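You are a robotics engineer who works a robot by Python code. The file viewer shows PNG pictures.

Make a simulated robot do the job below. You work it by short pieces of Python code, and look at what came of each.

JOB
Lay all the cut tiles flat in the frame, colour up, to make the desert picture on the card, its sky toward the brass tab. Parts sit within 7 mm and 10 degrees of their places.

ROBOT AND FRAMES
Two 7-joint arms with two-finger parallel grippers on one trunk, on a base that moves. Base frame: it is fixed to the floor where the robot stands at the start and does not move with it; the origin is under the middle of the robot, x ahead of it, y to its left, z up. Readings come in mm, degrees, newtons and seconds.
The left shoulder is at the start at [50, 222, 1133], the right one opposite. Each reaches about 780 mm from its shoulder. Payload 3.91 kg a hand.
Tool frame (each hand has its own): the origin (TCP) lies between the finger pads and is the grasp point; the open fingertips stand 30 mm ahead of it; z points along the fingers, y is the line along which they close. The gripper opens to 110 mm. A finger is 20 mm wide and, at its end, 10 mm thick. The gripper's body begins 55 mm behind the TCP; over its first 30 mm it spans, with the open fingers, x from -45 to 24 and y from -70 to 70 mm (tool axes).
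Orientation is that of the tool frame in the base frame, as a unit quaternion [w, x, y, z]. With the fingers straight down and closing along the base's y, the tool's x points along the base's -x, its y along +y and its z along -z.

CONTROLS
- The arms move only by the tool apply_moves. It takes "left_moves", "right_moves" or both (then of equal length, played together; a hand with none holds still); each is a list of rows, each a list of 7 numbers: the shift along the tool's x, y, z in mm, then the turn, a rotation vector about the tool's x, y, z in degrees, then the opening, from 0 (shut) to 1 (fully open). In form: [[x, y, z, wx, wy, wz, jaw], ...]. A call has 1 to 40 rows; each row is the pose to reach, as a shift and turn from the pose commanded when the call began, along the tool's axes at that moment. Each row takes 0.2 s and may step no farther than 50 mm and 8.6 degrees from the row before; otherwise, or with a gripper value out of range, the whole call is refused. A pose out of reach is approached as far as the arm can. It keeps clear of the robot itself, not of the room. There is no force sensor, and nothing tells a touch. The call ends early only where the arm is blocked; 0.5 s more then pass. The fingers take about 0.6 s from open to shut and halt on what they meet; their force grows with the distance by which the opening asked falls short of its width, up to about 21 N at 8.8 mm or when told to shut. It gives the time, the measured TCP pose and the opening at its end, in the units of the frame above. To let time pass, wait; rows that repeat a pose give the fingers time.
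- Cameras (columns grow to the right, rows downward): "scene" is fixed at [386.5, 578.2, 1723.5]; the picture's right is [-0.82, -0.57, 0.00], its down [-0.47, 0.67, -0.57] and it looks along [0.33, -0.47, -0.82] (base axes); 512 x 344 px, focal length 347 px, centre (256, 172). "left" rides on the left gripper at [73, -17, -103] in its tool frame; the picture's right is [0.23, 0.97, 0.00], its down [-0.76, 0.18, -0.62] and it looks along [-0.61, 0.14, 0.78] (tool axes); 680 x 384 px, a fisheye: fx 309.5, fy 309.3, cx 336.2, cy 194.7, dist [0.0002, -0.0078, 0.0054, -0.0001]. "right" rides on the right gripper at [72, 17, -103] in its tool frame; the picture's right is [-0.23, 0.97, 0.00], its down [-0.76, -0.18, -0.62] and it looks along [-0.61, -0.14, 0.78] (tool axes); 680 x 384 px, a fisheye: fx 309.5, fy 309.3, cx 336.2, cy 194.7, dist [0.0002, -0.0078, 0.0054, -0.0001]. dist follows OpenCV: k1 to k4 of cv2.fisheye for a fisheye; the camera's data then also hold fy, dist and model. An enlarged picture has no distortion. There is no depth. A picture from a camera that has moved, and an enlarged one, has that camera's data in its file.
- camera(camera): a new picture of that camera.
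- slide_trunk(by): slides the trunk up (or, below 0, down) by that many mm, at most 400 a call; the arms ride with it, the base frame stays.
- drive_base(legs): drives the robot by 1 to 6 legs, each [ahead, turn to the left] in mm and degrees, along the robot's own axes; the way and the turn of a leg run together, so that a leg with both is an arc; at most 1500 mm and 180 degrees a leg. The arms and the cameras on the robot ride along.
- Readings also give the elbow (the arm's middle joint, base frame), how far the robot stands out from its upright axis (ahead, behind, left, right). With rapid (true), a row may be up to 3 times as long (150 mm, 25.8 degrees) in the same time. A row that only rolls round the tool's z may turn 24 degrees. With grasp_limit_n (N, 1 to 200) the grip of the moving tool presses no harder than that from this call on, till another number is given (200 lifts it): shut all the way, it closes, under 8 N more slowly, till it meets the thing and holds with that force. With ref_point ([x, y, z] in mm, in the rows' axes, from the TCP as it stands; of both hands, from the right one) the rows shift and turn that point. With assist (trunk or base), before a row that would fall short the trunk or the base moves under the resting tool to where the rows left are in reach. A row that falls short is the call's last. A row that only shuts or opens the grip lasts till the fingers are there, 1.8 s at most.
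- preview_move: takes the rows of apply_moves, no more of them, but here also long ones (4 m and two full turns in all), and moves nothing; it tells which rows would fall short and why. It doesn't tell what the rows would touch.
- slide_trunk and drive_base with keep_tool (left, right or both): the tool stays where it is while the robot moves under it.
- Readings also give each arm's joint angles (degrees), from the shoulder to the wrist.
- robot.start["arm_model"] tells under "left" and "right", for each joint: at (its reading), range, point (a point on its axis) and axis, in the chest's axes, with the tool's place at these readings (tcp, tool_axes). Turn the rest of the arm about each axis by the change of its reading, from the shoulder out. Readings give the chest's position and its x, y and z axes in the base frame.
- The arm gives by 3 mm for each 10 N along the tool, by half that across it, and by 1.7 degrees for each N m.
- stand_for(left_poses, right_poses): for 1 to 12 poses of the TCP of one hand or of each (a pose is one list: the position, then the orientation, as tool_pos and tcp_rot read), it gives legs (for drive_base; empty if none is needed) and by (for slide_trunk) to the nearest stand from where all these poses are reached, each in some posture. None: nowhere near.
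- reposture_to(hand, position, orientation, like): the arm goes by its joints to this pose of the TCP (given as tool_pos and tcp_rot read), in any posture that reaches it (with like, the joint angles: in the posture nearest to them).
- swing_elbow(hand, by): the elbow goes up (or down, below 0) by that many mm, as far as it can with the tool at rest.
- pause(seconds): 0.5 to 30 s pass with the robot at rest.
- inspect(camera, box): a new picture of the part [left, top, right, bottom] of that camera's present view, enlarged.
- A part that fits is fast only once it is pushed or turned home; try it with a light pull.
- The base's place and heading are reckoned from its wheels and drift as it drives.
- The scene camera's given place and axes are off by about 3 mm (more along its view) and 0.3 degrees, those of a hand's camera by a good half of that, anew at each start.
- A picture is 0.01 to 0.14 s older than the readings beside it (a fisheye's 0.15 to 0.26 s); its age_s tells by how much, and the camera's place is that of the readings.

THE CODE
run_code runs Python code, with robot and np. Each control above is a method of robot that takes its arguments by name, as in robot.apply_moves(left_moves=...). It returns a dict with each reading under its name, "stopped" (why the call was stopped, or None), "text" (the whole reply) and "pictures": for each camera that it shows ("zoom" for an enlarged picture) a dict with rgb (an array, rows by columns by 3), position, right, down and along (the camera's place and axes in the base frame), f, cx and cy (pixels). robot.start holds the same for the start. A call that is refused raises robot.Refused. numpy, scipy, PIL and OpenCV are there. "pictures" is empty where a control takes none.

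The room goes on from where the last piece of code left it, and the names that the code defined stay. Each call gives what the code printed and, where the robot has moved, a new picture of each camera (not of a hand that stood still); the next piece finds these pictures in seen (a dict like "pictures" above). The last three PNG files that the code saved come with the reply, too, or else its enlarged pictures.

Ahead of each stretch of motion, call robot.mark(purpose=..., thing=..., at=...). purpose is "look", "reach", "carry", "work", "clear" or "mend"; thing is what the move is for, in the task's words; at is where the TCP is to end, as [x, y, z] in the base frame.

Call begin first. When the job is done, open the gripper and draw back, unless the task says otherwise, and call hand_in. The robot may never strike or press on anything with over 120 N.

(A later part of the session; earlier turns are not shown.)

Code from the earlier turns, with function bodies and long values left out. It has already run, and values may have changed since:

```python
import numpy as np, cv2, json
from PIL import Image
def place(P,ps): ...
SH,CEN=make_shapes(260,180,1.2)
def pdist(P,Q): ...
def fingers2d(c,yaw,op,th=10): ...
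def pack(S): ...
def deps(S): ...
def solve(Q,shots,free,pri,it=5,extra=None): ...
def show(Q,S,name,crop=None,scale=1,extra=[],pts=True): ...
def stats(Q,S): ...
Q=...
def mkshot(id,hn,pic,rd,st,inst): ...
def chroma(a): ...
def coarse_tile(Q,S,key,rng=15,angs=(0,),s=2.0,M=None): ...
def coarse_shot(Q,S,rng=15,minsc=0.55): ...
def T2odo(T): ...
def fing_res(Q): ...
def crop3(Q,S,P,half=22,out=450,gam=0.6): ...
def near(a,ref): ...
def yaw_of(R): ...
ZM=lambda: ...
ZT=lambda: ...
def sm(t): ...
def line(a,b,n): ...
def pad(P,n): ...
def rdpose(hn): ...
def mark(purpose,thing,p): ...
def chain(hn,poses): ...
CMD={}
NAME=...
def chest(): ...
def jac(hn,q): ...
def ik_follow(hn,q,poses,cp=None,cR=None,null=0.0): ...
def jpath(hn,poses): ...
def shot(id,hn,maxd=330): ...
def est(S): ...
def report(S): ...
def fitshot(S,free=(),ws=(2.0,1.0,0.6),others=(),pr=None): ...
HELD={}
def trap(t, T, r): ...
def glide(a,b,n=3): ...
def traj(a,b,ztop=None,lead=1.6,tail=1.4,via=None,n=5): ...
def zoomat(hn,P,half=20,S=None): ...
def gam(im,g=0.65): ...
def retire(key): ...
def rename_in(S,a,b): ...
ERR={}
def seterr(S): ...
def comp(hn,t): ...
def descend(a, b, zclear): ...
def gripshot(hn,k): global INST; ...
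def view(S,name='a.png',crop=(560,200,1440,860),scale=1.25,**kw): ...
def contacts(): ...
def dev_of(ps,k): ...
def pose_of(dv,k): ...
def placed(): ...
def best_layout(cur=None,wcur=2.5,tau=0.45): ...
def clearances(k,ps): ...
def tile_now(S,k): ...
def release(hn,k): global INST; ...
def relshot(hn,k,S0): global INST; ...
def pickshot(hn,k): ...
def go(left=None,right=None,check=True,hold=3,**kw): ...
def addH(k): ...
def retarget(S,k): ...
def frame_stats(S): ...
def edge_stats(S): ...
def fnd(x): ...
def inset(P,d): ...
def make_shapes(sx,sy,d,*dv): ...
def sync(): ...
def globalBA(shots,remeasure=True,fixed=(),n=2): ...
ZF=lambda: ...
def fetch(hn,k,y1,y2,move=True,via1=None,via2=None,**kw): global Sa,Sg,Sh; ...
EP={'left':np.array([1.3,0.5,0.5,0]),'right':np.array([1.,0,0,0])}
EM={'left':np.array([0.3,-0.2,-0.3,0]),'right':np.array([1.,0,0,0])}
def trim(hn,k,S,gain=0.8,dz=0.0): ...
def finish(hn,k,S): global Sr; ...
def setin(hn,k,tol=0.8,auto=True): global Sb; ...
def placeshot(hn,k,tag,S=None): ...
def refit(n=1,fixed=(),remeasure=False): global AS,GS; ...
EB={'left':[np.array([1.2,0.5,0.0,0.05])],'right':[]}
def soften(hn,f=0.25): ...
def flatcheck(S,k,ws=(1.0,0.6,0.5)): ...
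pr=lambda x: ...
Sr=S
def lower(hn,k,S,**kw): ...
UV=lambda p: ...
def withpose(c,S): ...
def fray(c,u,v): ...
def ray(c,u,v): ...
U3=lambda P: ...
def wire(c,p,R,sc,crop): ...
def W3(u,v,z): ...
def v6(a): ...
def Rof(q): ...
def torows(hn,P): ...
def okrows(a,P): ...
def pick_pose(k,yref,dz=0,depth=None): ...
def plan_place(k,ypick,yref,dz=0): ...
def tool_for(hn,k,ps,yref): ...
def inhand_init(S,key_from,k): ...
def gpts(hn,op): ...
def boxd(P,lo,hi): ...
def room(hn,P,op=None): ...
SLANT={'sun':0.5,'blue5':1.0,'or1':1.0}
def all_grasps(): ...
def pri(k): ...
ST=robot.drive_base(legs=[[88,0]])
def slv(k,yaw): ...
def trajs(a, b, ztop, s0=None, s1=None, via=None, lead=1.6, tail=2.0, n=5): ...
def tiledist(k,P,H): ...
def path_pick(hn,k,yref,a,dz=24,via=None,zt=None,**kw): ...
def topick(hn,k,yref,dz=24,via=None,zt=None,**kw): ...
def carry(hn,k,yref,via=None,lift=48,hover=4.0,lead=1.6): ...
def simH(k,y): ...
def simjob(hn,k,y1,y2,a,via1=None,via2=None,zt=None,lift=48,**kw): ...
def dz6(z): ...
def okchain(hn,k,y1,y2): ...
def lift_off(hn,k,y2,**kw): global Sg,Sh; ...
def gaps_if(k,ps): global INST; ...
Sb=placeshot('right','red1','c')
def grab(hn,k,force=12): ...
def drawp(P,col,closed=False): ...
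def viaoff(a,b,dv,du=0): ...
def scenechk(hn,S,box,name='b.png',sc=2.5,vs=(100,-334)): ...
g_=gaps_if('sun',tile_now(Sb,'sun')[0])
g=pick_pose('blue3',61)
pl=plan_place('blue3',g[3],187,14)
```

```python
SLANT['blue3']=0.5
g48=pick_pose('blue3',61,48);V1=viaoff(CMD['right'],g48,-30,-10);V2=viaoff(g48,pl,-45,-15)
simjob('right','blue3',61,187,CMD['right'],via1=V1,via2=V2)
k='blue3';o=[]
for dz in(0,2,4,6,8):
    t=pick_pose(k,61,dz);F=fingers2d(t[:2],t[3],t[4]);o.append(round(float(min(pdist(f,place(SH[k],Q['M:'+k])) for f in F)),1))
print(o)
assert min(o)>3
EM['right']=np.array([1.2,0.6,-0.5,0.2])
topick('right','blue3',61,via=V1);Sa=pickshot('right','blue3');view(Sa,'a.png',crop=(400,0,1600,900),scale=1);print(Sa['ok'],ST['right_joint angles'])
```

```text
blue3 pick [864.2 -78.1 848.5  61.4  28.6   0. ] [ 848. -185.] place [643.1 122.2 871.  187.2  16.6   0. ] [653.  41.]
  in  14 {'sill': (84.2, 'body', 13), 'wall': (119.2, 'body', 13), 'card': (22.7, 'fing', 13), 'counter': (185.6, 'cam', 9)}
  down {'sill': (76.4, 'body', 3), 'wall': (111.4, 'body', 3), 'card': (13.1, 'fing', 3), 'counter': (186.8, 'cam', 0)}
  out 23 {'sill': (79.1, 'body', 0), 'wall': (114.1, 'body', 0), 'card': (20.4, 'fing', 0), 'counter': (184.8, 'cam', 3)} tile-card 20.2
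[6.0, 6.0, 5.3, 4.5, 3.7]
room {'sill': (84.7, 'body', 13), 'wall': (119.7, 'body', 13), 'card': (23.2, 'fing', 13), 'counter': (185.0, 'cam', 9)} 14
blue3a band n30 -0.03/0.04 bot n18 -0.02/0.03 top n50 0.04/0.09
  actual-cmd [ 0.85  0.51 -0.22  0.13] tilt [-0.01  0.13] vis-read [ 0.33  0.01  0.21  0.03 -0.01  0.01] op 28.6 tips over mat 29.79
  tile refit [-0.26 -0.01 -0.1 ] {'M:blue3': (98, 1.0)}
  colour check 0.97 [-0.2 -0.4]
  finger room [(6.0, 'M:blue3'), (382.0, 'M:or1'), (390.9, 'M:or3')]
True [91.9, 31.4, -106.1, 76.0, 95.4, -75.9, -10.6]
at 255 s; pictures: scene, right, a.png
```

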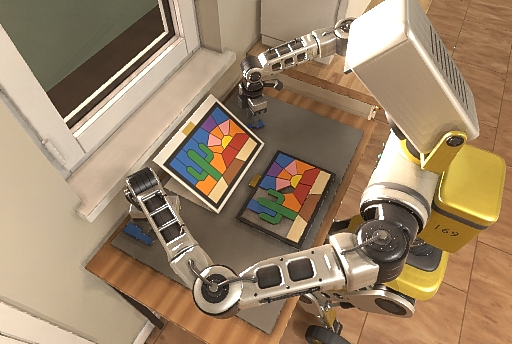

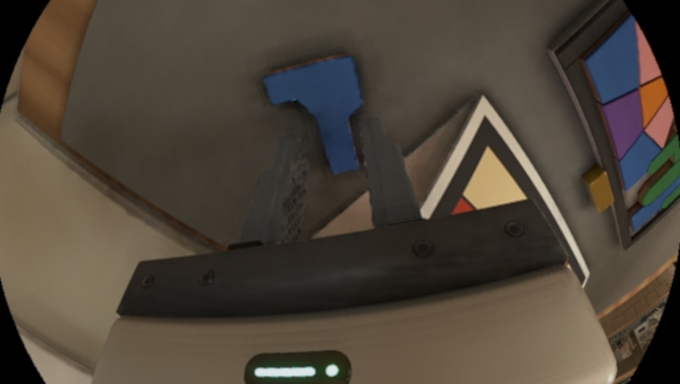

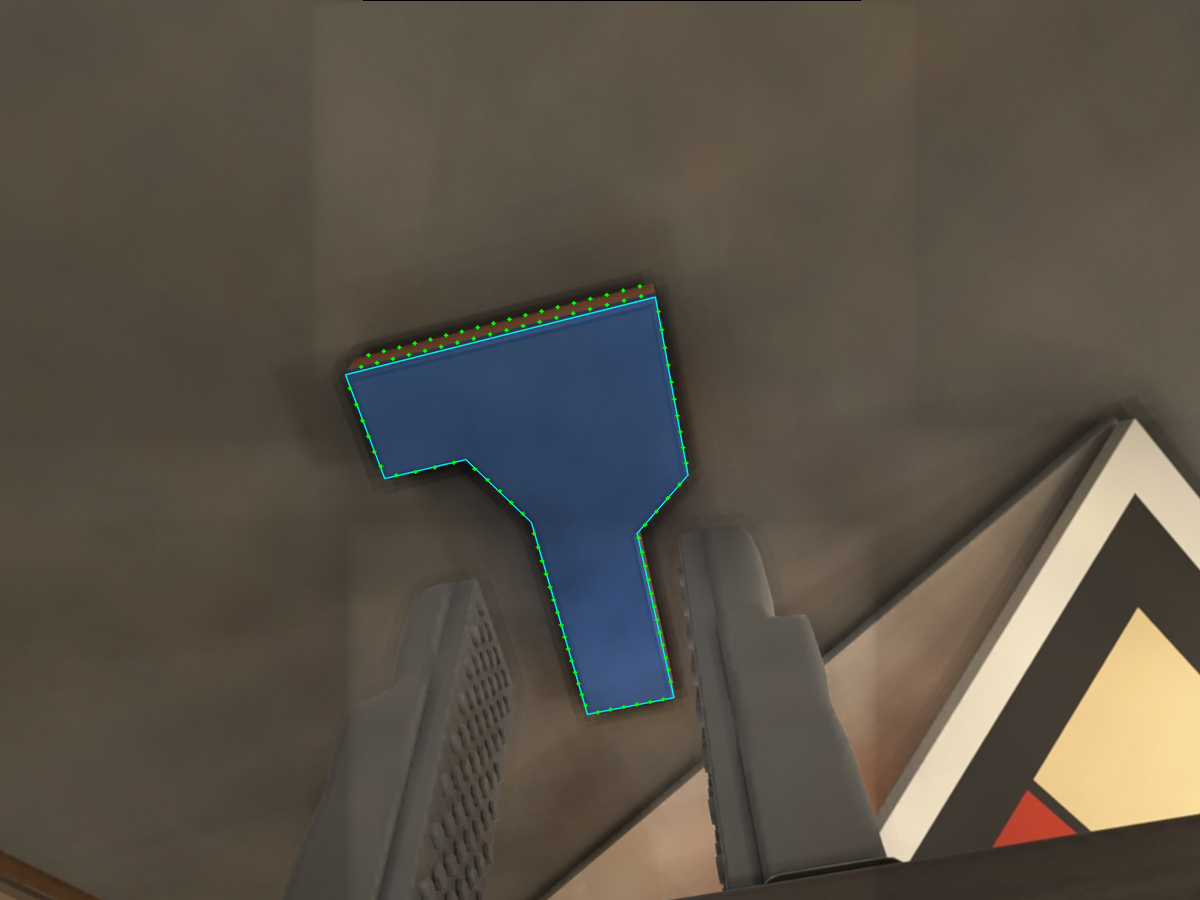

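```python
EP['right']=np.array([1.1,0.3,-1.0,0.2])
lift_off('right','blue3',187,via=V2);print(ST['right_joint angles'])
```

```text
blue3 opening 16.1 width 16.6 t 258.5
blue3g band n18 0.02/0.03 bot n18 0.02/0.03 top n35 0.03/0.09
  actual-cmd [ 0.59  0.47 -1.1   0.15] tilt [0.01 0.16] vis-read [-0.   -0.   -0.17  0.02  0.01  0.  ] op 16.1 tips over mat 4.53
  shift on closing [-0.39 -0.05  0.23]
  in hand [22.82 -1.64 25.85 90.21  0.    0.  ]
blue3 dev [-0.19  0.19 -0.24] layout min gap 0.99 fingers over ['trunk', 'armR']
room {'sill': (80.3, 'body', 0), 'wall': (115.3, 'body', 0), 'card': (20.6, 'fing', 0), 'counter': (184.8, 'cam', 3)} tile-card 20.6 23
blue3h band n159 -0.03/0.07 bot n50 0.02/0.10 ib n23 0.11/0.17 top n320 -0.00/0.06
  actual-cmd [ 0.69  0.31 -1.39  0.28] tilt [-0.41 -0.02] vis-read [-0.29  0.25  0.49  0.03  0.   -0.03] op 16.1 tips over mat 26.72
  slip [-0.    0.   -0.03 -0.02 -0.25 -0.09] moved {'trunk': [0.23, 0.06, 0.11], 'armR': [0.02, -0.07, 0.42], 'pink2': [0.11, -0.31, -0.04], 'red1': [-0.13, 0.24, 0.09]}
  off target [-0.44 -0.19  0.04] bottom over floor 13.17 tips over floor 17.72 
  clear now {'blue2': 1.1, 'blue4': 1.12, 'trunk': 1.45, 'armR': 0.68, 'rim': 1.57} at target {'blue2': 0.98, 'blue4': 1.23, 'trunk': 1.29, 'armR': 1.02, 'rim': 1.09} worst [('or1', 'sand1', np.float64(0.91)), ('armL', 'or1', np.float64(0.96)), ('blue2', 'blue3', np.float64(0.97))]
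[91.6, 4.2, -104.2, 99.7, 89.3, -76.2, -84.3]
at 264 s; pictures: scene, right, b.png
```

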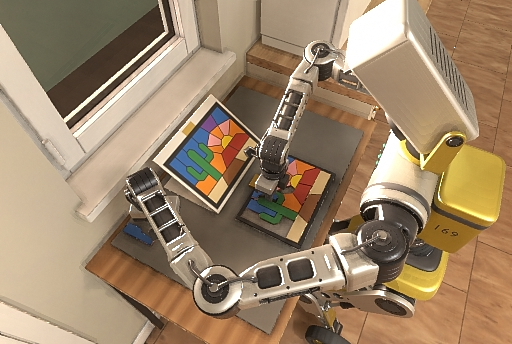

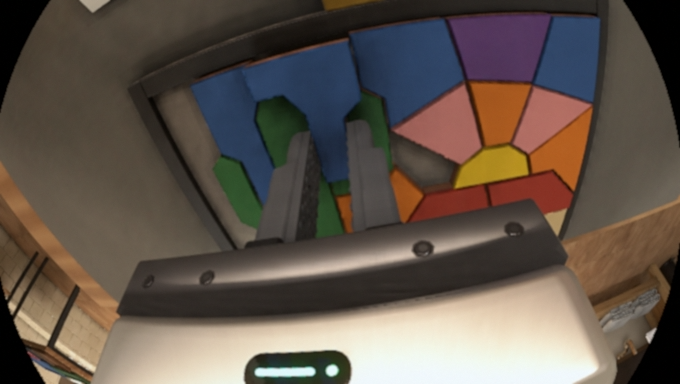

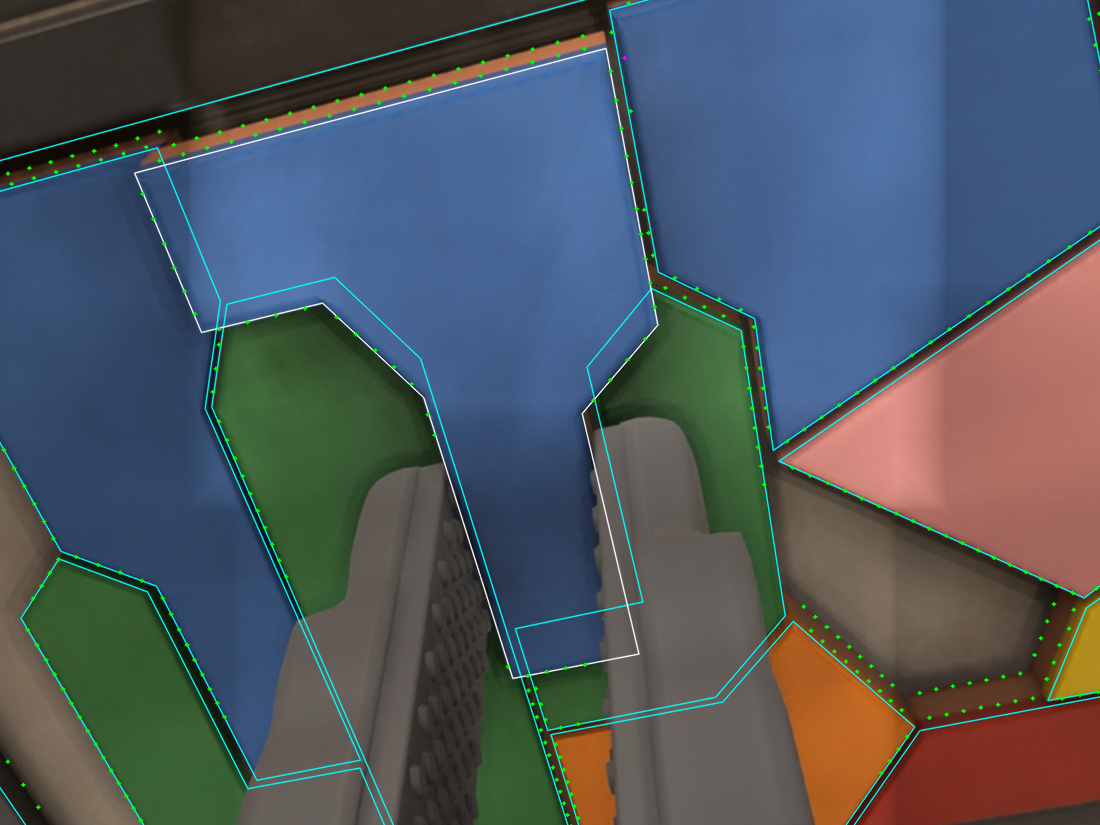

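```python
setin('right','blue3',tol=0.9);print(HELD)
```

```text
blue3b band n148 0.00/0.11 bot n49 0.05/0.11 ib n22 0.21/0.31 it n5 -0.42/0.62 top n309 0.00/0.06
  actual-cmd [ 1.27  0.26 -0.84  0.2 ] tilt [-0.44 -0.08] vis-read [ 0.31 -1.19  0.34 -0.02 -0.03 -0.08] op 16.1 tips over mat 20.15
  slip [-0.02  0.02  0.   -0.04 -0.14  0.05] moved {'blue2': [0.25, 0.09, -0.07], 'blue4': [0.14, -0.18, -0.3], 'trunk': [0.24, 0.11, 0.02]}
  off target [ 0.27 -0.29 -0.1 ] bottom over floor 6.62 tips over floor 11.15 
  clear now {'blue2': 1.31, 'blue4': 1.22, 'trunk': 1.58, 'armR': 0.68, 'rim': 0.72} at target {'blue2': 0.97, 'blue4': 1.57, 'trunk': 1.33, 'armR': 0.98, 'rim': 1.0} worst [('blue2', 'blue3', np.float64(0.96)), ('blue3', 'armR', np.float64(0.98)), ('or1', 'sand1', np.float64(0.99))]
  z off 0.49
blue3r band n167 -0.01/0.11 bot n28 -0.03/0.07 ib n22 0.18/0.27 it n5 -0.17/0.26 top n319 0.00/0.06
  actual-cmd [ 1.29  0.3  -0.78  0.14] tilt [-0.44 -0.07] vis-read [ 0.38 -1.19  0.34 -0.03 -0.03 -0.14] op 20.5 tips over mat 20.21
  moved {'blue2': [0.23, 0.0, -0.05], 'armL': [0.24, 0.05, -0.02], 'armR': [0.21, 0.03, 0.11], 'blue3': [0.06, -0.09, 0.37]} 
  dev [0.15 0.59 0.04] clear {'blue2': 1.3, 'blue4': 1.14, 'trunk': 1.81, 'armR': 0.46, 'rim': 0.81} layout [('or1', 'sand1', np.float64(1.09)), ('or1', None, np.float64(1.16)), ('or1', None, np.float64(1.17))]
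{}
at 267 s; pictures: scene, right, b.png, c.png
```

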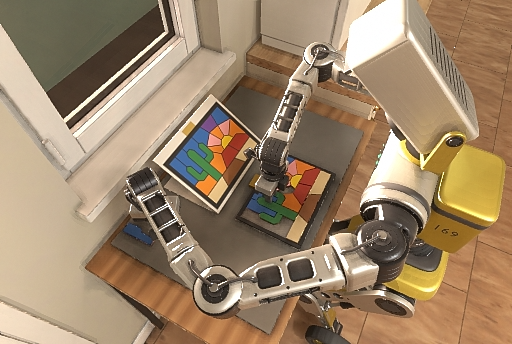

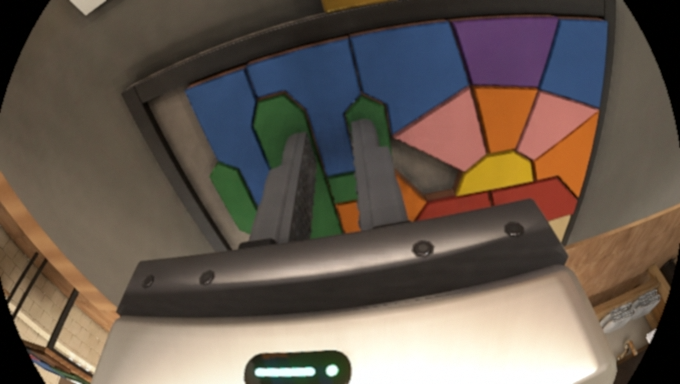

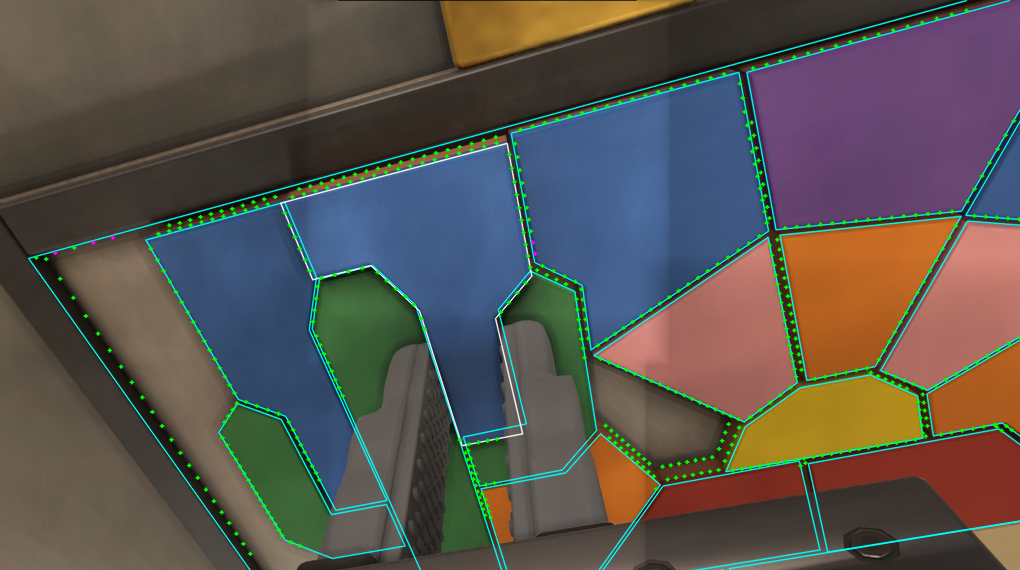

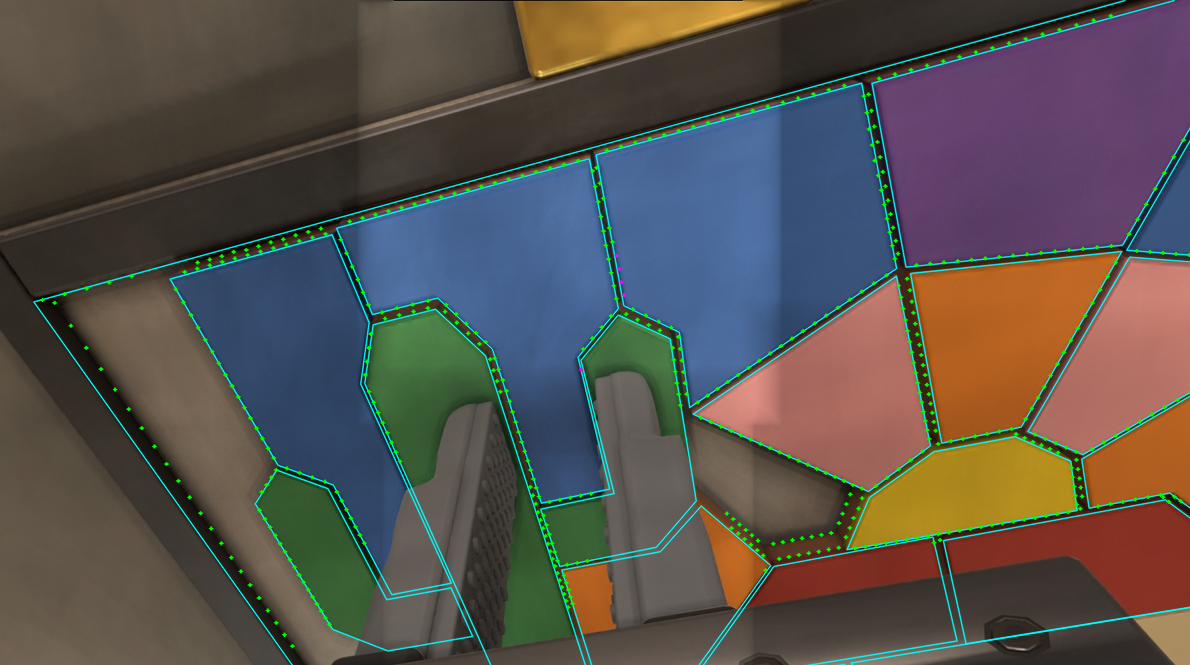

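```python
flatcheck(Sr,'blue3',ws=(0.6,0.5));refit()
pk=np.r_[W3(630,-290,935),CMD['right'][3]-20,60,0]
P=trajs(CMD['right'],pk,935,lead=2.0);print(len(P),room('right',P))
print(robot.preview_move(right_moves=torows('right',P))['text'])
print(okchain('left','or3',-55,58), ST['left_joint angles'],ST['left_tool_pos'],CMD['left'],ERR['left'])
g=pick_pose('or3',-55);pl=plan_place('or3',g[3],58,14)
for dv,du in((0,0),(20,-20),(30,-30)):
    simjob('left','or3',-55,58,CMD['left'],via2=viaoff(g,pl,dv,du))
```

```text
blue3 corner heights [ 0.1 -1.4 -1.  -0.6 -0.2  0.3 -0.2 -0.1  0.3] sd [0.1  0.06 0.24 0.15 0.73 0.26] rms 0.12
{'shape': [259.97, 179.92, 0.69, 0.47, -0.16, 0.07], 'thk': [8.73, 2.53], 'zm': [812.99], 'frd': [261.51, 181.49, 12.0, 8.01, 13.31], 'fr': [607.34, 82.4, -82.82], 'mt:left': [-1.29, 0.12, -0.33, -0.07, -0.12, 0.17], 'mt:right': [0.87, 1.59, -1.7, 0.05, 0.01, -0.07], 'fing': [0.61, -0.03]}
zi [0.93] {'sand2': [-1.14, -0.06, 0.24], 'or2': [-0.12, 0.49, -0.19], 'blue2': [0.23, -0.61, 0.08], 'armL': [-0.18, -0.41, -0.44], 'blue4': [-0.22, 0.56, 0.14], 'trunk': [-0.33, -0.49, -0.14], 'pink1': [-0.24, 0.48, 0.41], 'purple': [0.02, 0.16, -0.04], 'or4': [0.76, 0.31, 0.29], 'sand1': [-1.15, 0.0, 0.22], 'brown': [-1.64, -0.44, -0.04], 'armR': [-0.48, 0.15, 0.11], 'pink2': [0.8, -0.73, 0.24], 'red2': [0.91, -1.17, 0.01], 'or5': [0.56, -0.36, 0.35], 'red1': [-0.3, 0.3, 0.21], 'blue5': [-0.12, -0.55, 0.29], 'sun': [-0.46, -0.43, -0.95], 'blue3': [0.12, 0.34, 0.09]} 14s
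[('blue2g', 0.85), ('pink2g', 0.9)]
13 {'sill': (225.5, 'cam', 0), 'wall': (260.5, 'cam', 1), 'card': (110.3, 'fing', 0), 'counter': (122.0, 'fing', 12)}
every row is in reach
left hand would fall short: row 6, 7, 8 (row 6: the arm would meet the other arm; short by 157.0 mm and 49.0 degrees; the last pose is in reach with the trunk moved by -300.0 mm; with assist the robot looks for a place from which the rows are in reach)
False [78.3, 43.4, -77.0, 72.4, 80.7, -92.0, -32.9] [809.5, 385.7, 901.8] [809.         385.4        902.23575966 -54.          37.72506973
   0.        ] [-0.62939036  0.82814093  0.79283513  0.12676812]
or3 pick [812.  369.  848.5 -55.2  37.7   0. ] [852. 265.] place [611.1  68.5 871.   58.2  25.7   0. ] [615.  -8.]
  in  6 {'sill': (70.8, 'body', 5), 'wall': (105.8, 'body', 5), 'card': (80.4, 'bulge', 5), 'counter': (668.4, 'bulge', 5)}
  down {'sill': (70.9, 'body', 0), 'wall': (105.9, 'body', 0), 'card': (69.6, 'bulge', 3), 'counter': (668.3, 'bulge', 0)}
  out 21 {'sill': (71.3, 'body', 0), 'wall': (106.3, 'body', 0), 'card': (37.1, 'fing', 6), 'counter': (345.1, 'cam', 20)} tile-card 17.3
or3 pick [812.  369.  848.5 -55.2  37.7   0. ] [852. 265.] place [611.1  68.5 871.   58.2  25.7   0. ] [615.  -8.]
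  in  6 {'sill': (70.8, 'body', 5), 'wall': (105.8, 'body', 5), 'card': (80.4, 'bulge', 5), 'counter': (668.4, 'bulge', 5)}
  down {'sill': (70.9, 'body', 0), 'wall': (105.9, 'body', 0), 'card': (69.6, 'bulge', 3), 'counter': (668.3, 'bulge', 0)}
  out 21 {'sill': (71.3, 'body', 0), 'wall': (106.3, 'body', 0), 'card': (51.7, 'fing', 6), 'counter': (345.1, 'cam', 20)} tile-card 33.9
or3 pick [812.  369.  848.5 -55.2  37.7   0. ] [852. 265.] place [611.1  68.5 871.   58.2  25.7   0. ] [615.  -8.]
  in  6 {'sill': (70.8, 'body', 5), 'wall': (105.8, 'body', 5), 'card': (80.4, 'bulge', 5), 'counter': (668.4, 'bulge', 5)}
  down {'sill': (70.9, 'body', 0), 'wall': (105.9, 'body', 0), 'card': (69.6, 'bulge', 3), 'counter': (668.3, 'bulge', 0)}
  out 21 {'sill': (71.3, 'body', 0), 'wall': (106.3, 'body', 0), 'card': (59.5, 'fing', 6), 'counter': (345.1, 'cam', 20)} tile-card 42.4
at 267 s; pictures: scene
```

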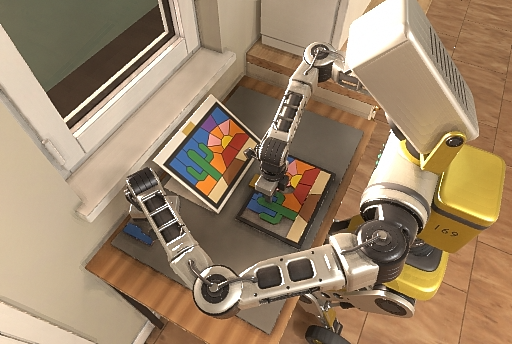

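```python
mark('clear',NAME['blue3'],pk)
go(right=P,hold=0)
print(ST['right_elbow'],ST['right_joint angles'])
ps=[]
for k,y1,y2 in[('or3',-55,58),('or1',-51,7),('blue1',9,7)]:
    a=pick_pose(k,y1,24);b=plan_place(k,a[3],y2,14)
    print(k,okchain('left',k,y1,y2))
    ps+=[a,pick_pose(k,y1),pick_pose(k,y1,48),b,b-dz6(10),b+dz6(20)]
print(chain('left',ps))
```

```text
[514.0, -457.5, 1145.6] [101.5, 75.2, -104.0, 131.9, 90.0, -86.0, -103.0]
every row is in reach
or3 True
every row is in reach
or1 True
every row is in reach
blue1 True
every row is in reach
at 270 s; pictures: scene, right
```

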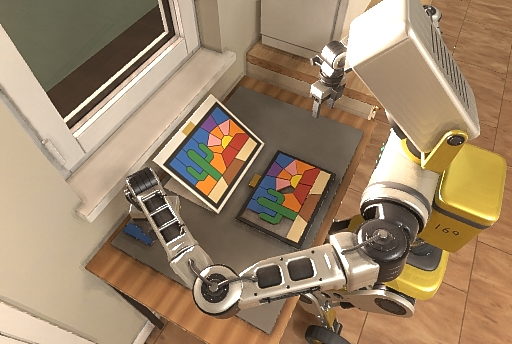

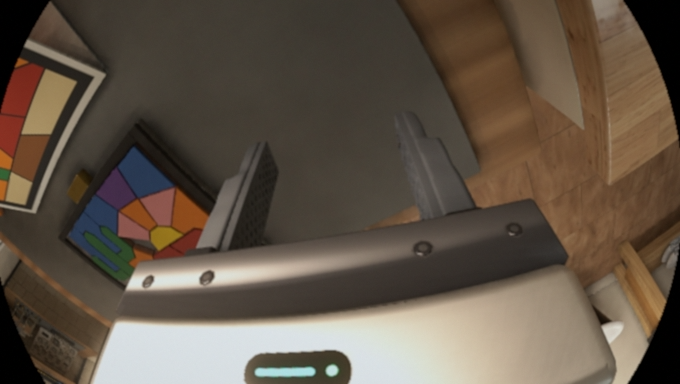

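```python
ERR['left']=np.array([-0.2,0.7,-0.3,0.12])
t=comp('left',pick_pose('or3',-55,24));mark('reach',NAME['or3'],pick_pose('or3',-55))
go(left=line(CMD['left'],t,3))
Sa=pickshot('left','or3');view(Sa,'a.png');print(Sa['ok'])
```

```text
or3a band n30 0.00/0.08 bot n30 -0.09/0.13 top n104 0.02/0.06
  actual-cmd [ 0.27 -0.12  0.51  0.29] tilt [-0.13  0.18] vis-read [ 0.17 -0.13 -0.15 -0.02  0.05 -0.03] op 37.3 tips over mat 30.34
  tile refit [-0.01 -0.11 -0.1 ] {'M:blue1': (98, 0.99), 'M:or1': (38, 1.0), 'M:or3': (28, 1.0)}
  colour check 0.89 [-0.3  0.6]
  finger room [(5.8, 'M:or3'), (25.1, 'M:blue1'), (26.5, 'M:or1')]
True
at 271 s; pictures: scene, left, a.png
```

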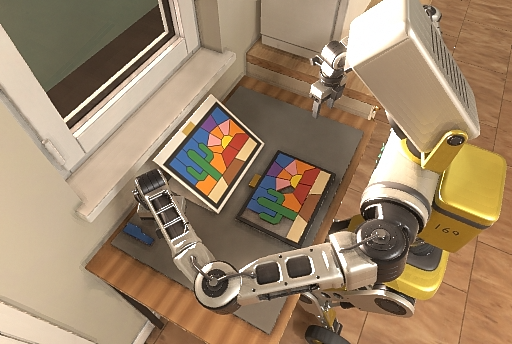

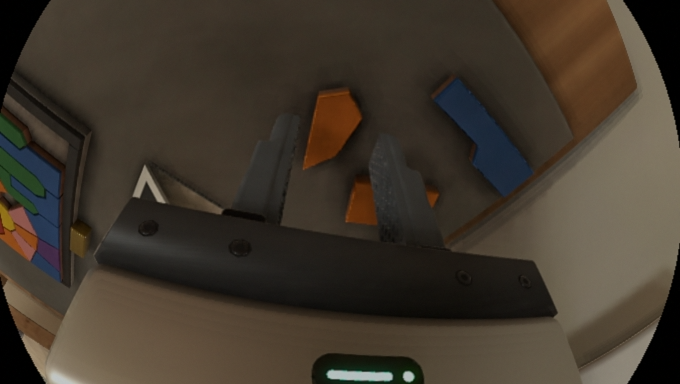

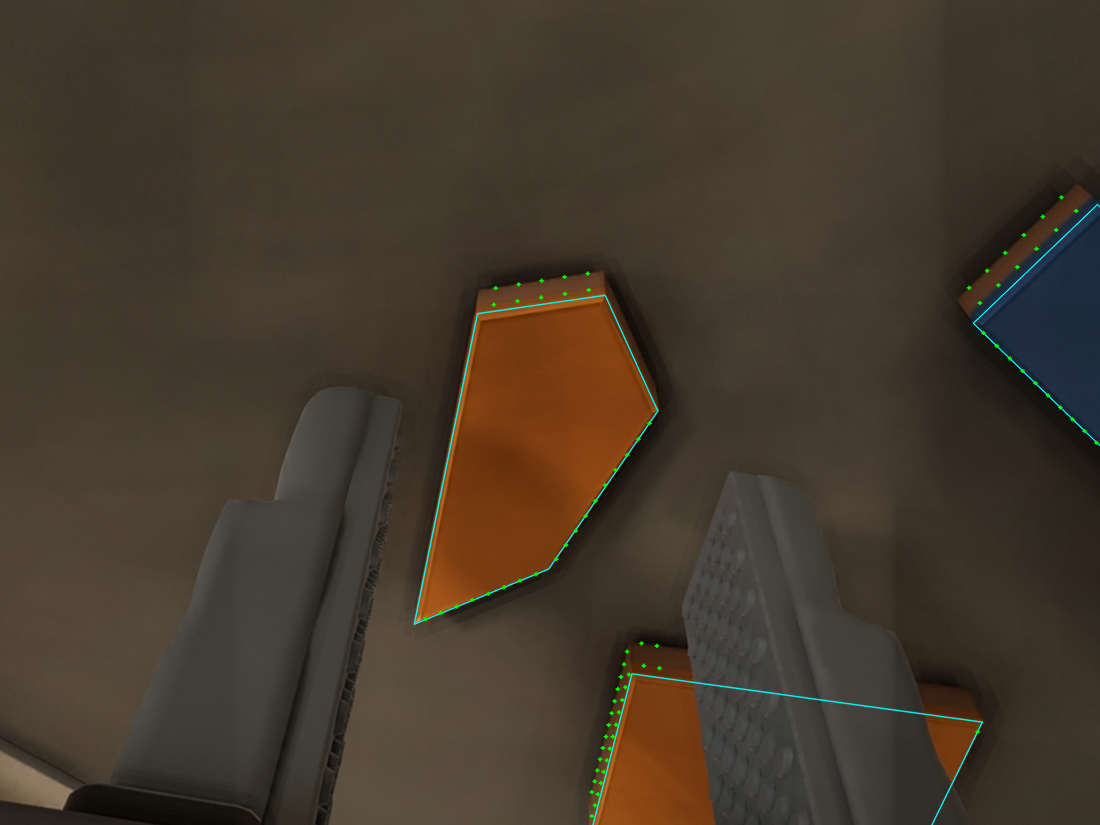

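```python
EP['left']=np.array([0.5,0.3,-0.3,0.1]);EM['left']=ERR['left'].copy()
lift_off('left','or3',58,via=viaoff(g,pl,20,-20));print(ST['left_joint angles'])
```

```text
or3 opening 25.5 width 25.7 t 273.6
or3g band n29 0.04/0.09 bot n30 -0.07/0.10 top n98 0.03/0.10
  actual-cmd [0.92 0.92 0.85 0.04] tilt [-0.29  0.11] vis-read [-0.6   0.04 -0.11  0.01  0.08 -0.  ] op 25.5 tips over mat 5.37
  shift on closing [0.86 0.6  0.14]
  in hand [  -6.19   -2.52   26.66 -140.64    0.      0.  ]
or3 dev [-0.35  0.7   0.18] layout min gap 1.01 fingers over ['or2', 'pink1', 'red1']
room {'sill': (71.6, 'body', 0), 'wall': (106.6, 'body', 0), 'card': (51.2, 'fing', 6), 'counter': (345.1, 'cam', 20)} tile-card 33.2 21
or3h band n141 0.02/0.12 bot n48 -0.02/0.05 top n432 -0.01/0.07
  actual-cmd [ 1.73 -0.29  1.02  0.04] tilt [-0.53  0.  ] vis-read [-0.6  -2.   -0.4  -0.01  0.   -0.01] op 25.4 tips over mat 29.24
  slip [-0.07 -0.03  0.02 -0.01 -0.07 -0.01] moved {'trunk': [-0.41, 0.03, -0.07], 'purple': [0.04, -0.21, 0.02], 'brown': [0.07, -0.21, 0.08], 'sun': [0.22, 0.02, 0.03]}
  off target [ 1.31 -0.83 -0.  ] bottom over floor 14.85 tips over floor 20.30 
  clear now {'or2': 2.7, 'blue4': 1.37, 'pink1': -0.36, 'armR': 2.39, 'red1': 3.08, 'sun': 0.7} at target {'or2': 1.22, 'blue4': 2.41, 'pink1': 1.19, 'armR': 1.4, 'red1': 1.89, 'sun': 1.27} worst [('or1', 'sand1', np.float64(0.94)), ('armL', 'or1', np.float64(1.01)), ('or1', None, np.float64(1.12))]
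[67.0, 16.9, -82.4, 116.5, 70.4, -99.6, 147.3]
at 279 s; pictures: scene, left, b.png
```

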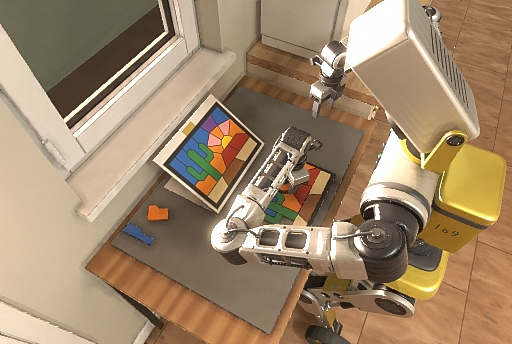

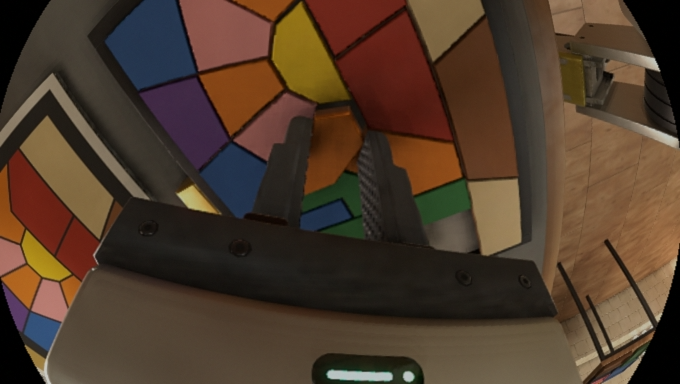

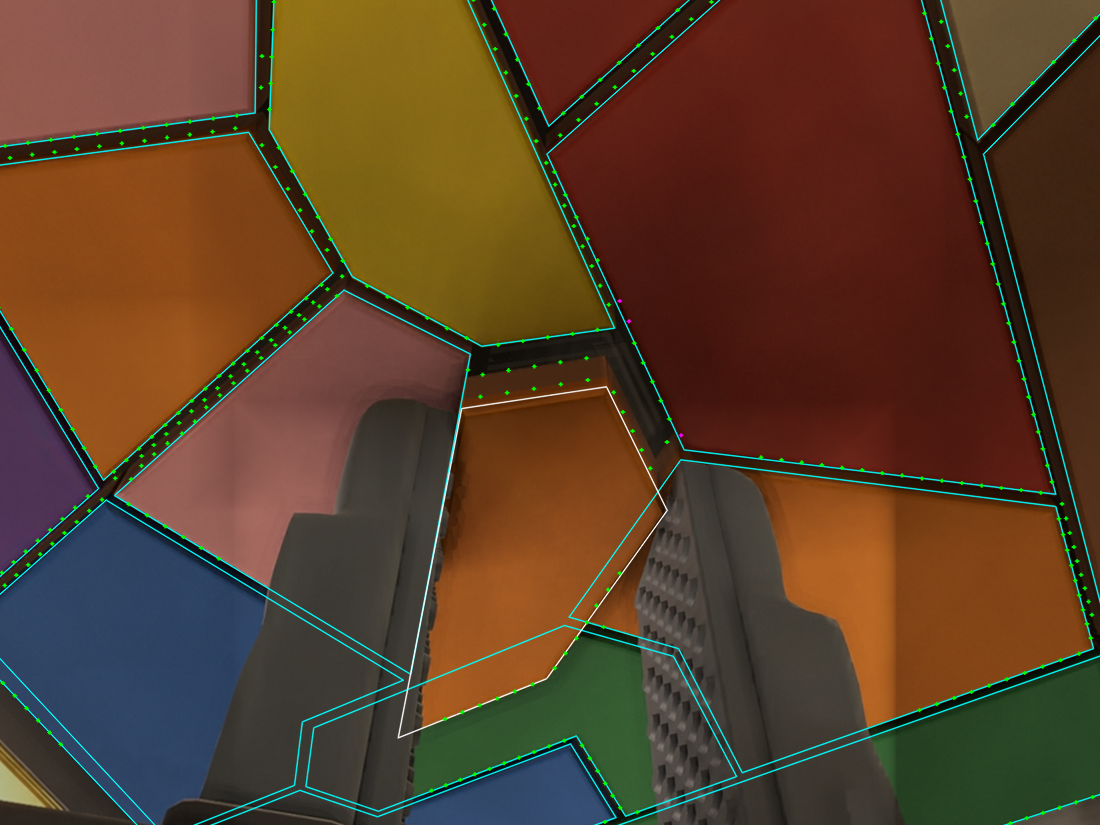

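```python
print(ERR['left']);soften('left',0.22);ERR['left'][2]=0.8;print(ERR['left'])
setin('left','or3',tol=0.9);print(HELD)
```

```text
[ 1.73263962 -0.29188479  1.02069079  0.04277167]
[ 1.44475936 -0.10897274  0.8         0.04327915]
or3b band n128 0.02/0.08 bot n38 -0.07/0.10 top n413 -0.01/0.05
  actual-cmd [ 1.96 -0.51  1.48  0.03] tilt [-0.46  0.02] vis-read [-0.35 -0.4   0.1   0.02 -0.   -0.03] op 25.4 tips over mat 20.31
  slip [-0.    0.02  0.02 -0.03 -0.07  0.06] moved {}
  off target [ 0.52 -0.56 -0.06] bottom over floor 5.90 tips over floor 11.36 
  clear now {'or2': 2.06, 'blue4': 2.03, 'pink1': 0.49, 'armR': 2.11, 'red1': 2.34, 'sun': 0.9} at target {'or2': 1.28, 'blue4': 2.47, 'pink1': 1.25, 'armR': 1.47, 'red1': 1.89, 'sun': 1.34} worst [('or1', 'sand1', np.float64(0.95)), ('armL', 'or1', np.float64(1.02)), ('or1', None, np.float64(1.07))]
  z off 0.68
or3r band n124 0.02/0.09 bot n36 -0.04/0.07 top n416 -0.01/0.05
  actual-cmd [ 1.99 -0.43  1.59  0.04] tilt [-0.46  0.04] vis-read [-0.37 -0.31  0.22  0.03  0.01 -0.02] op 30.1 tips over mat 20.42
  moved {'sun': [-0.03, -0.2, 0.27], 'or3': [-1.14, -0.04, 0.38]} 
  dev [ 0.17 -0.02  0.46] clear {'or2': 1.29, 'blue4': 3.27, 'pink1': 1.76, 'armR': 1.87, 'red1': 1.19, 'sun': 0.85} layout [('or1', 'sand1', np.float64(0.96)), ('armL', 'or1', np.float64(1.03)), ('or1', None, np.float64(1.04))]
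{}
at 281 s; pictures: scene, left, b.png, c.png
```

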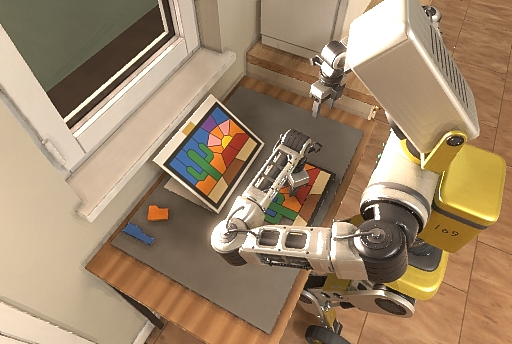

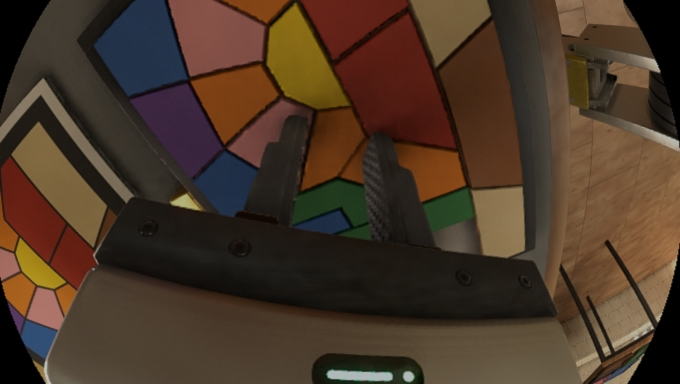

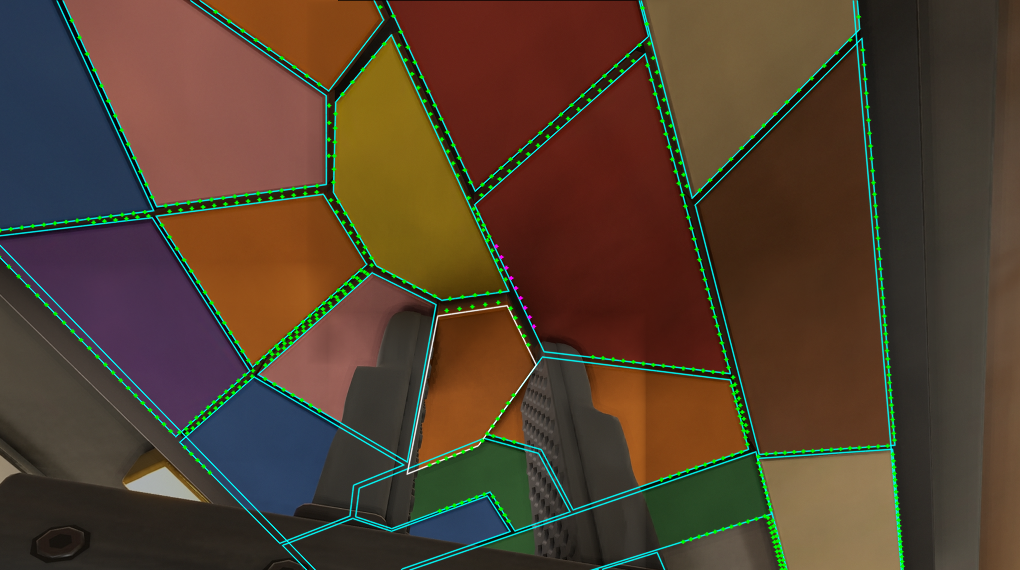

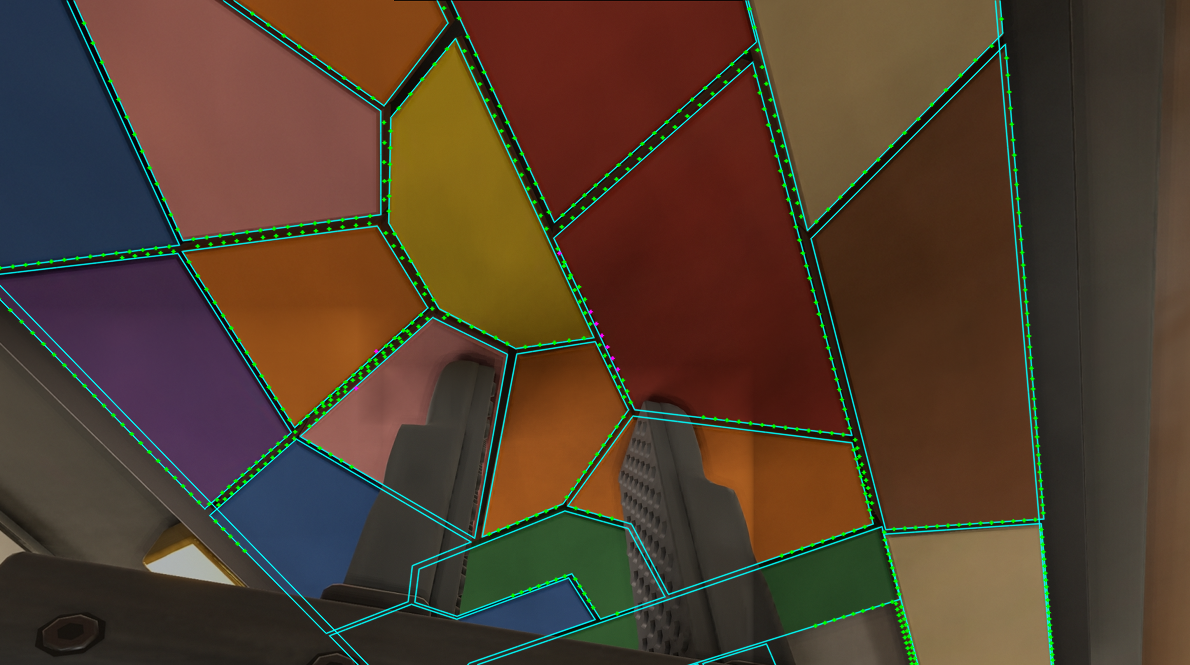

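```python
EB['left'].append(np.array([1.96,-0.5,1.48,0.03]))
flatcheck(Sr,'or3',ws=(0.6,0.5));view(Sr,'a.png',crop=(800,350,1250,850),scale=2.2,pts=False)
Image.fromarray(Sr['pic']['rgb'][350:850,800:1250]).resize((990,1100),Image.BICUBIC).save('b.png')
refit();seterr(Sr)
g=pick_pose('or1',-51);g48=pick_pose('or1',-51,48);pl=plan_place('or1',g[3],7,14)
for dv,du in((0,0),(15,-15),(25,-25)):
    simjob('left','or1',-51,7,CMD['left'],via1=viaoff(CMD['left'],g48,dv,du))
print(okchain('left','or1',-51,7))
```

```text
or3 corner heights [1.6 0.4 0.3 0.7 1.4] sd [1.25 0.53 2.47 0.75 2.36 1.96] rms 0.02
{'shape': [260.12, 180.21, 0.7, 0.27, -0.01, -0.03], 'thk': [8.72, 2.53], 'zm': [813.02], 'frd': [261.49, 181.46, 12.0, 8.02, 13.32], 'fr': [607.34, 82.41, -82.83], 'mt:left': [-1.25, 0.13, -0.35, -0.07, -0.12, 0.18], 'mt:right': [0.87, 1.59, -1.71, 0.05, 0.01, -0.06], 'fing': [0.62, -0.03]}
zi [0.96] {'sand2': [-1.22, 0.08, 0.21], 'or2': [-0.14, 0.55, -0.2], 'blue2': [0.29, -0.74, 0.05], 'armL': [-0.12, -0.47, -0.44], 'blue4': [-0.24, 0.44, 0.14], 'trunk': [-0.32, -0.72, -0.17], 'pink1': [-0.24, 0.42, 0.46], 'purple': [0.01, 0.04, -0.05], 'or4': [0.7, 0.23, 0.29], 'sand1': [-1.03, 0.22, 0.15], 'brown': [-1.29, -0.31, -0.01], 'armR': [-0.5, 0.11, 0.03], 'pink2': [0.69, -0.8, 0.26], 'red2': [0.81, -1.08, 0.02], 'or5': [0.48, -0.32, 0.33], 'red1': [-0.25, 0.33, 0.19], 'blue5': [-0.22, -0.7, 0.27], 'sun': [-0.41, -0.35, -0.8], 'blue3': [0.07, 0.15, -0.02], 'or3': [0.13, -0.05, 0.41]} 19s
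[('blue2g', 0.84), ('pink2g', 0.9)]
or1 pick [878.7 360.7 848.5 -51.4  68.6   0. ] [917. 248.] place [551.3 177.1 871.    7.2  56.6   0. ] [569. 107.]
  in  21 {'sill': (20.9, 'body', 20), 'wall': (55.9, 'body', 20), 'card': (24.6, 'fing', 12), 'counter': (345.1, 'cam', 0)}
  down {'sill': (6.6, 'body', 3), 'wall': (41.6, 'body', 3), 'card': (43.0, 'bulge', 3), 'counter': (652.1, 'bulge', 3)}
  out 16 {'sill': (11.3, 'body', 0), 'wall': (46.3, 'body', 0), 'card': (51.2, 'bulge', 0), 'counter': (508.6, 'body', 15)} tile-card 49.0
or1 pick [878.7 360.7 848.5 -51.4  68.6   0. ] [917. 248.] place [551.3 177.1 871.    7.2  56.6   0. ] [569. 107.]
  in  21 {'sill': (20.9, 'body', 20), 'wall': (55.9, 'body', 20), 'card': (36.0, 'fing', 12), 'counter': (345.1, 'cam', 0)}
  down {'sill': (6.6, 'body', 3), 'wall': (41.6, 'body', 3), 'card': (43.0, 'bulge', 3), 'counter': (652.1, 'bulge', 3)}
  out 16 {'sill': (11.3, 'body', 0), 'wall': (46.3, 'body', 0), 'card': (51.2, 'bulge', 0), 'counter': (508.6, 'body', 15)} tile-card 49.0
or1 pick [878.7 360.7 848.5 -51.4  68.6   0. ] [917. 248.] place [551.3 177.1 871.    7.2  56.6   0. ] [569. 107.]
  in  21 {'sill': (20.9, 'body', 20), 'wall': (55.9, 'body', 20), 'card': (44.1, 'fing', 12), 'counter': (345.1, 'cam', 0)}
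  down {'sill': (6.6, 'body', 3), 'wall': (41.6, 'body', 3), 'card': (43.0, 'bulge', 3), 'counter': (652.1, 'bulge', 3)}
  out 16 {'sill': (11.3, 'body', 0), 'wall': (46.3, 'body', 0), 'card': (51.2, 'bulge', 0), 'counter': (508.6, 'body', 15)} tile-card 49.0
every row is in reach
True
at 281 s; pictures: scene, a.png, b.png
```

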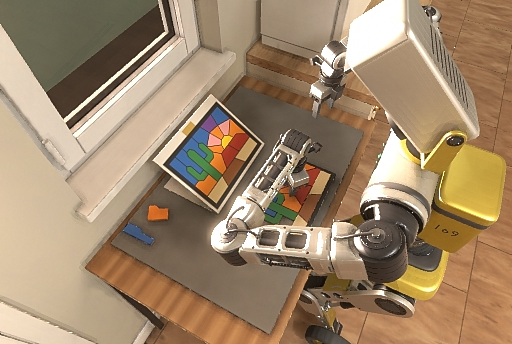

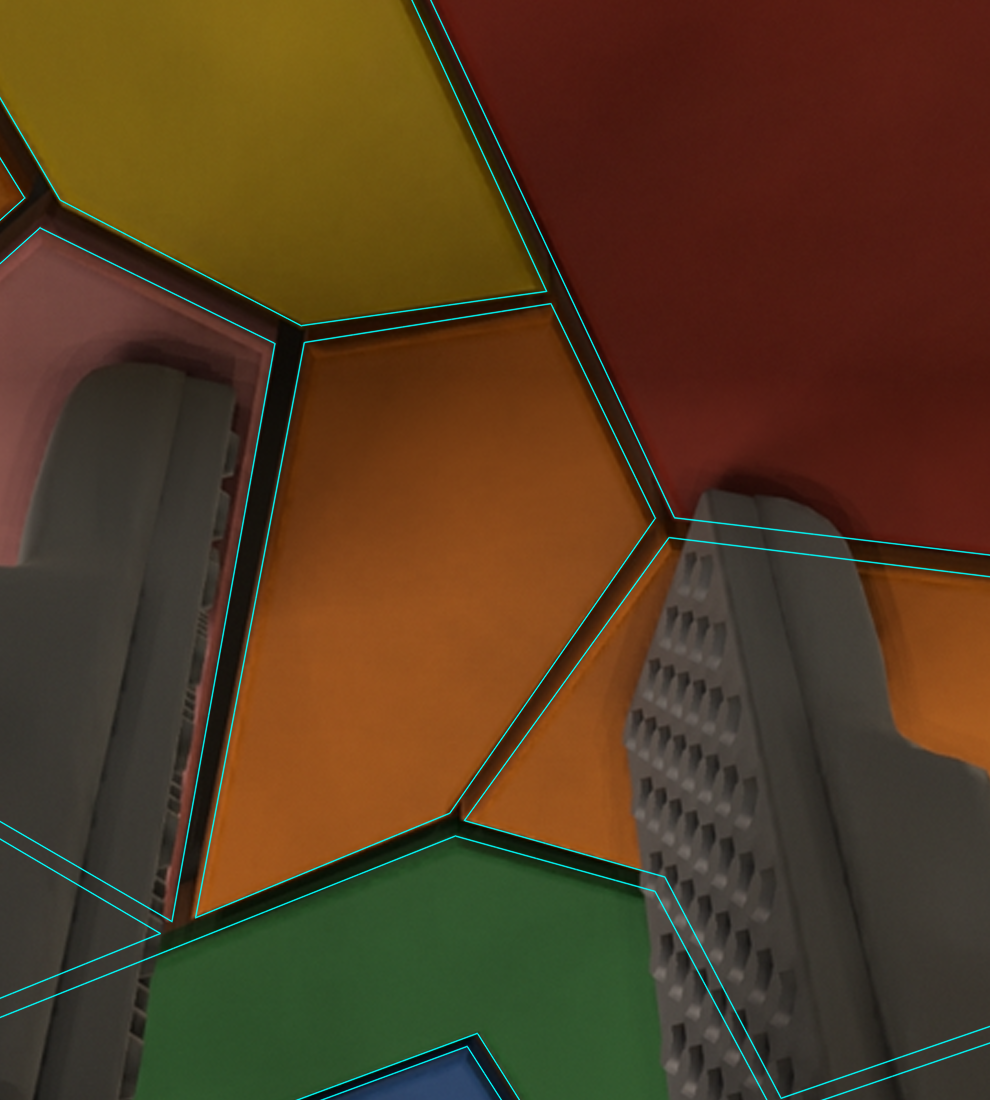

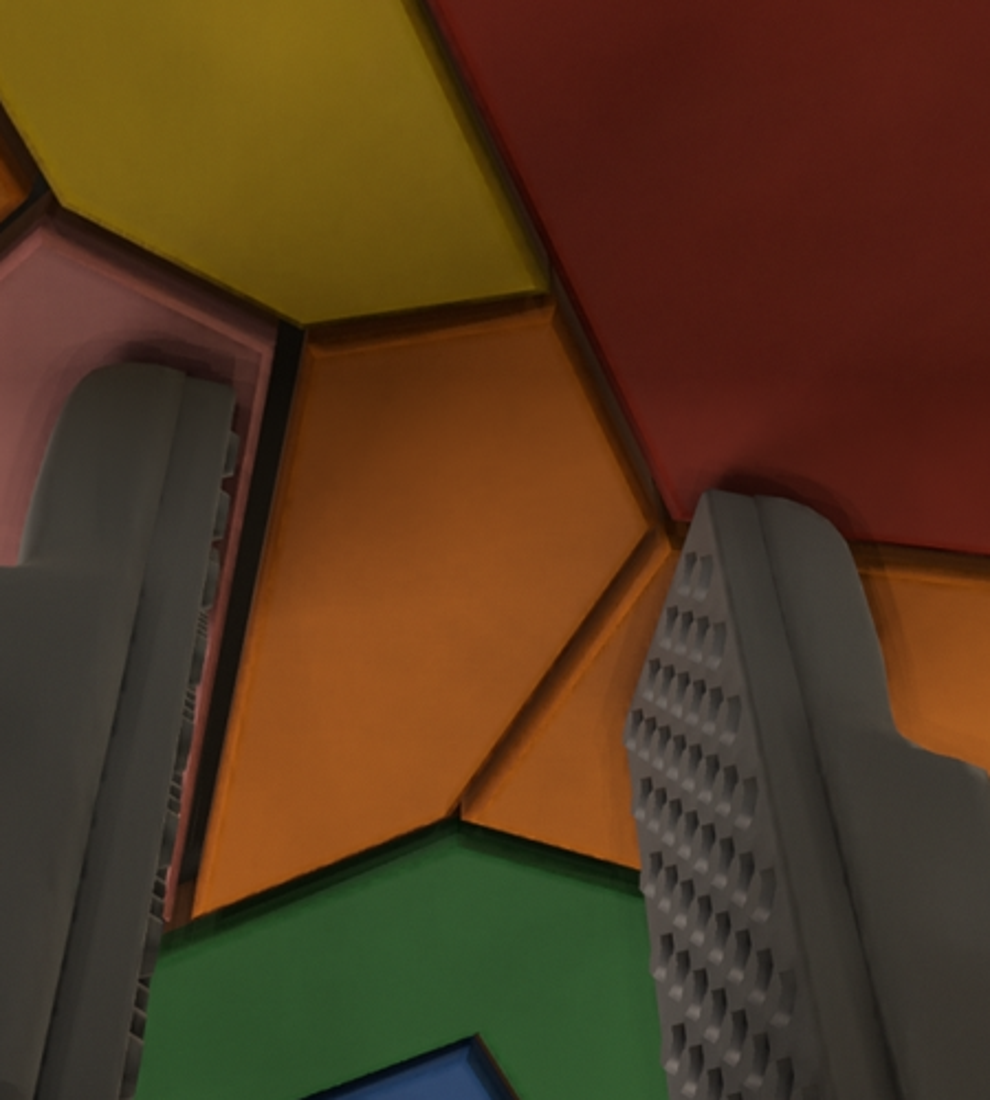

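```python
EM['left']=np.array([0.9,0.6,0.5,0.1])
topick('left','or1',-51,via=viaoff(CMD['left'],g48,15,-15));Sa=pickshot('left','or1');view(Sa,'a.png');print(Sa['ok'],ST['left_joint angles'])
scenechk('left',Sa,[95,140,205,250],vs=(0,380))
```

```text
room {'sill': (20.0, 'body', 20), 'wall': (55.0, 'body', 20), 'card': (35.7, 'fing', 12), 'counter': (345.1, 'cam', 0)} 21
or1a band n32 0.04/0.06 bot n32 -0.20/0.29 top n132 0.01/0.04
  actual-cmd [ 0.55  1.69 -0.26  0.  ] tilt [-0.22 -0.03] vis-read [-0.05  1.6  -0.6   0.    0.03  0.08] op 68.0 tips over mat 28.75
  tile refit [-0.07  0.09  0.07] {'M:blue1': (99, 1.0), 'M:or1': (97, 1.0)}
  colour check 0.78 [-0.3  0.4]
  finger room [(5.7, 'M:or1'), (21.9, 'M:blue1')]
True [78.4, 29.9, -79.5, 48.6, 79.7, -86.8, -40.5]
at 286 s; pictures: scene, left, a.png, b.png
```

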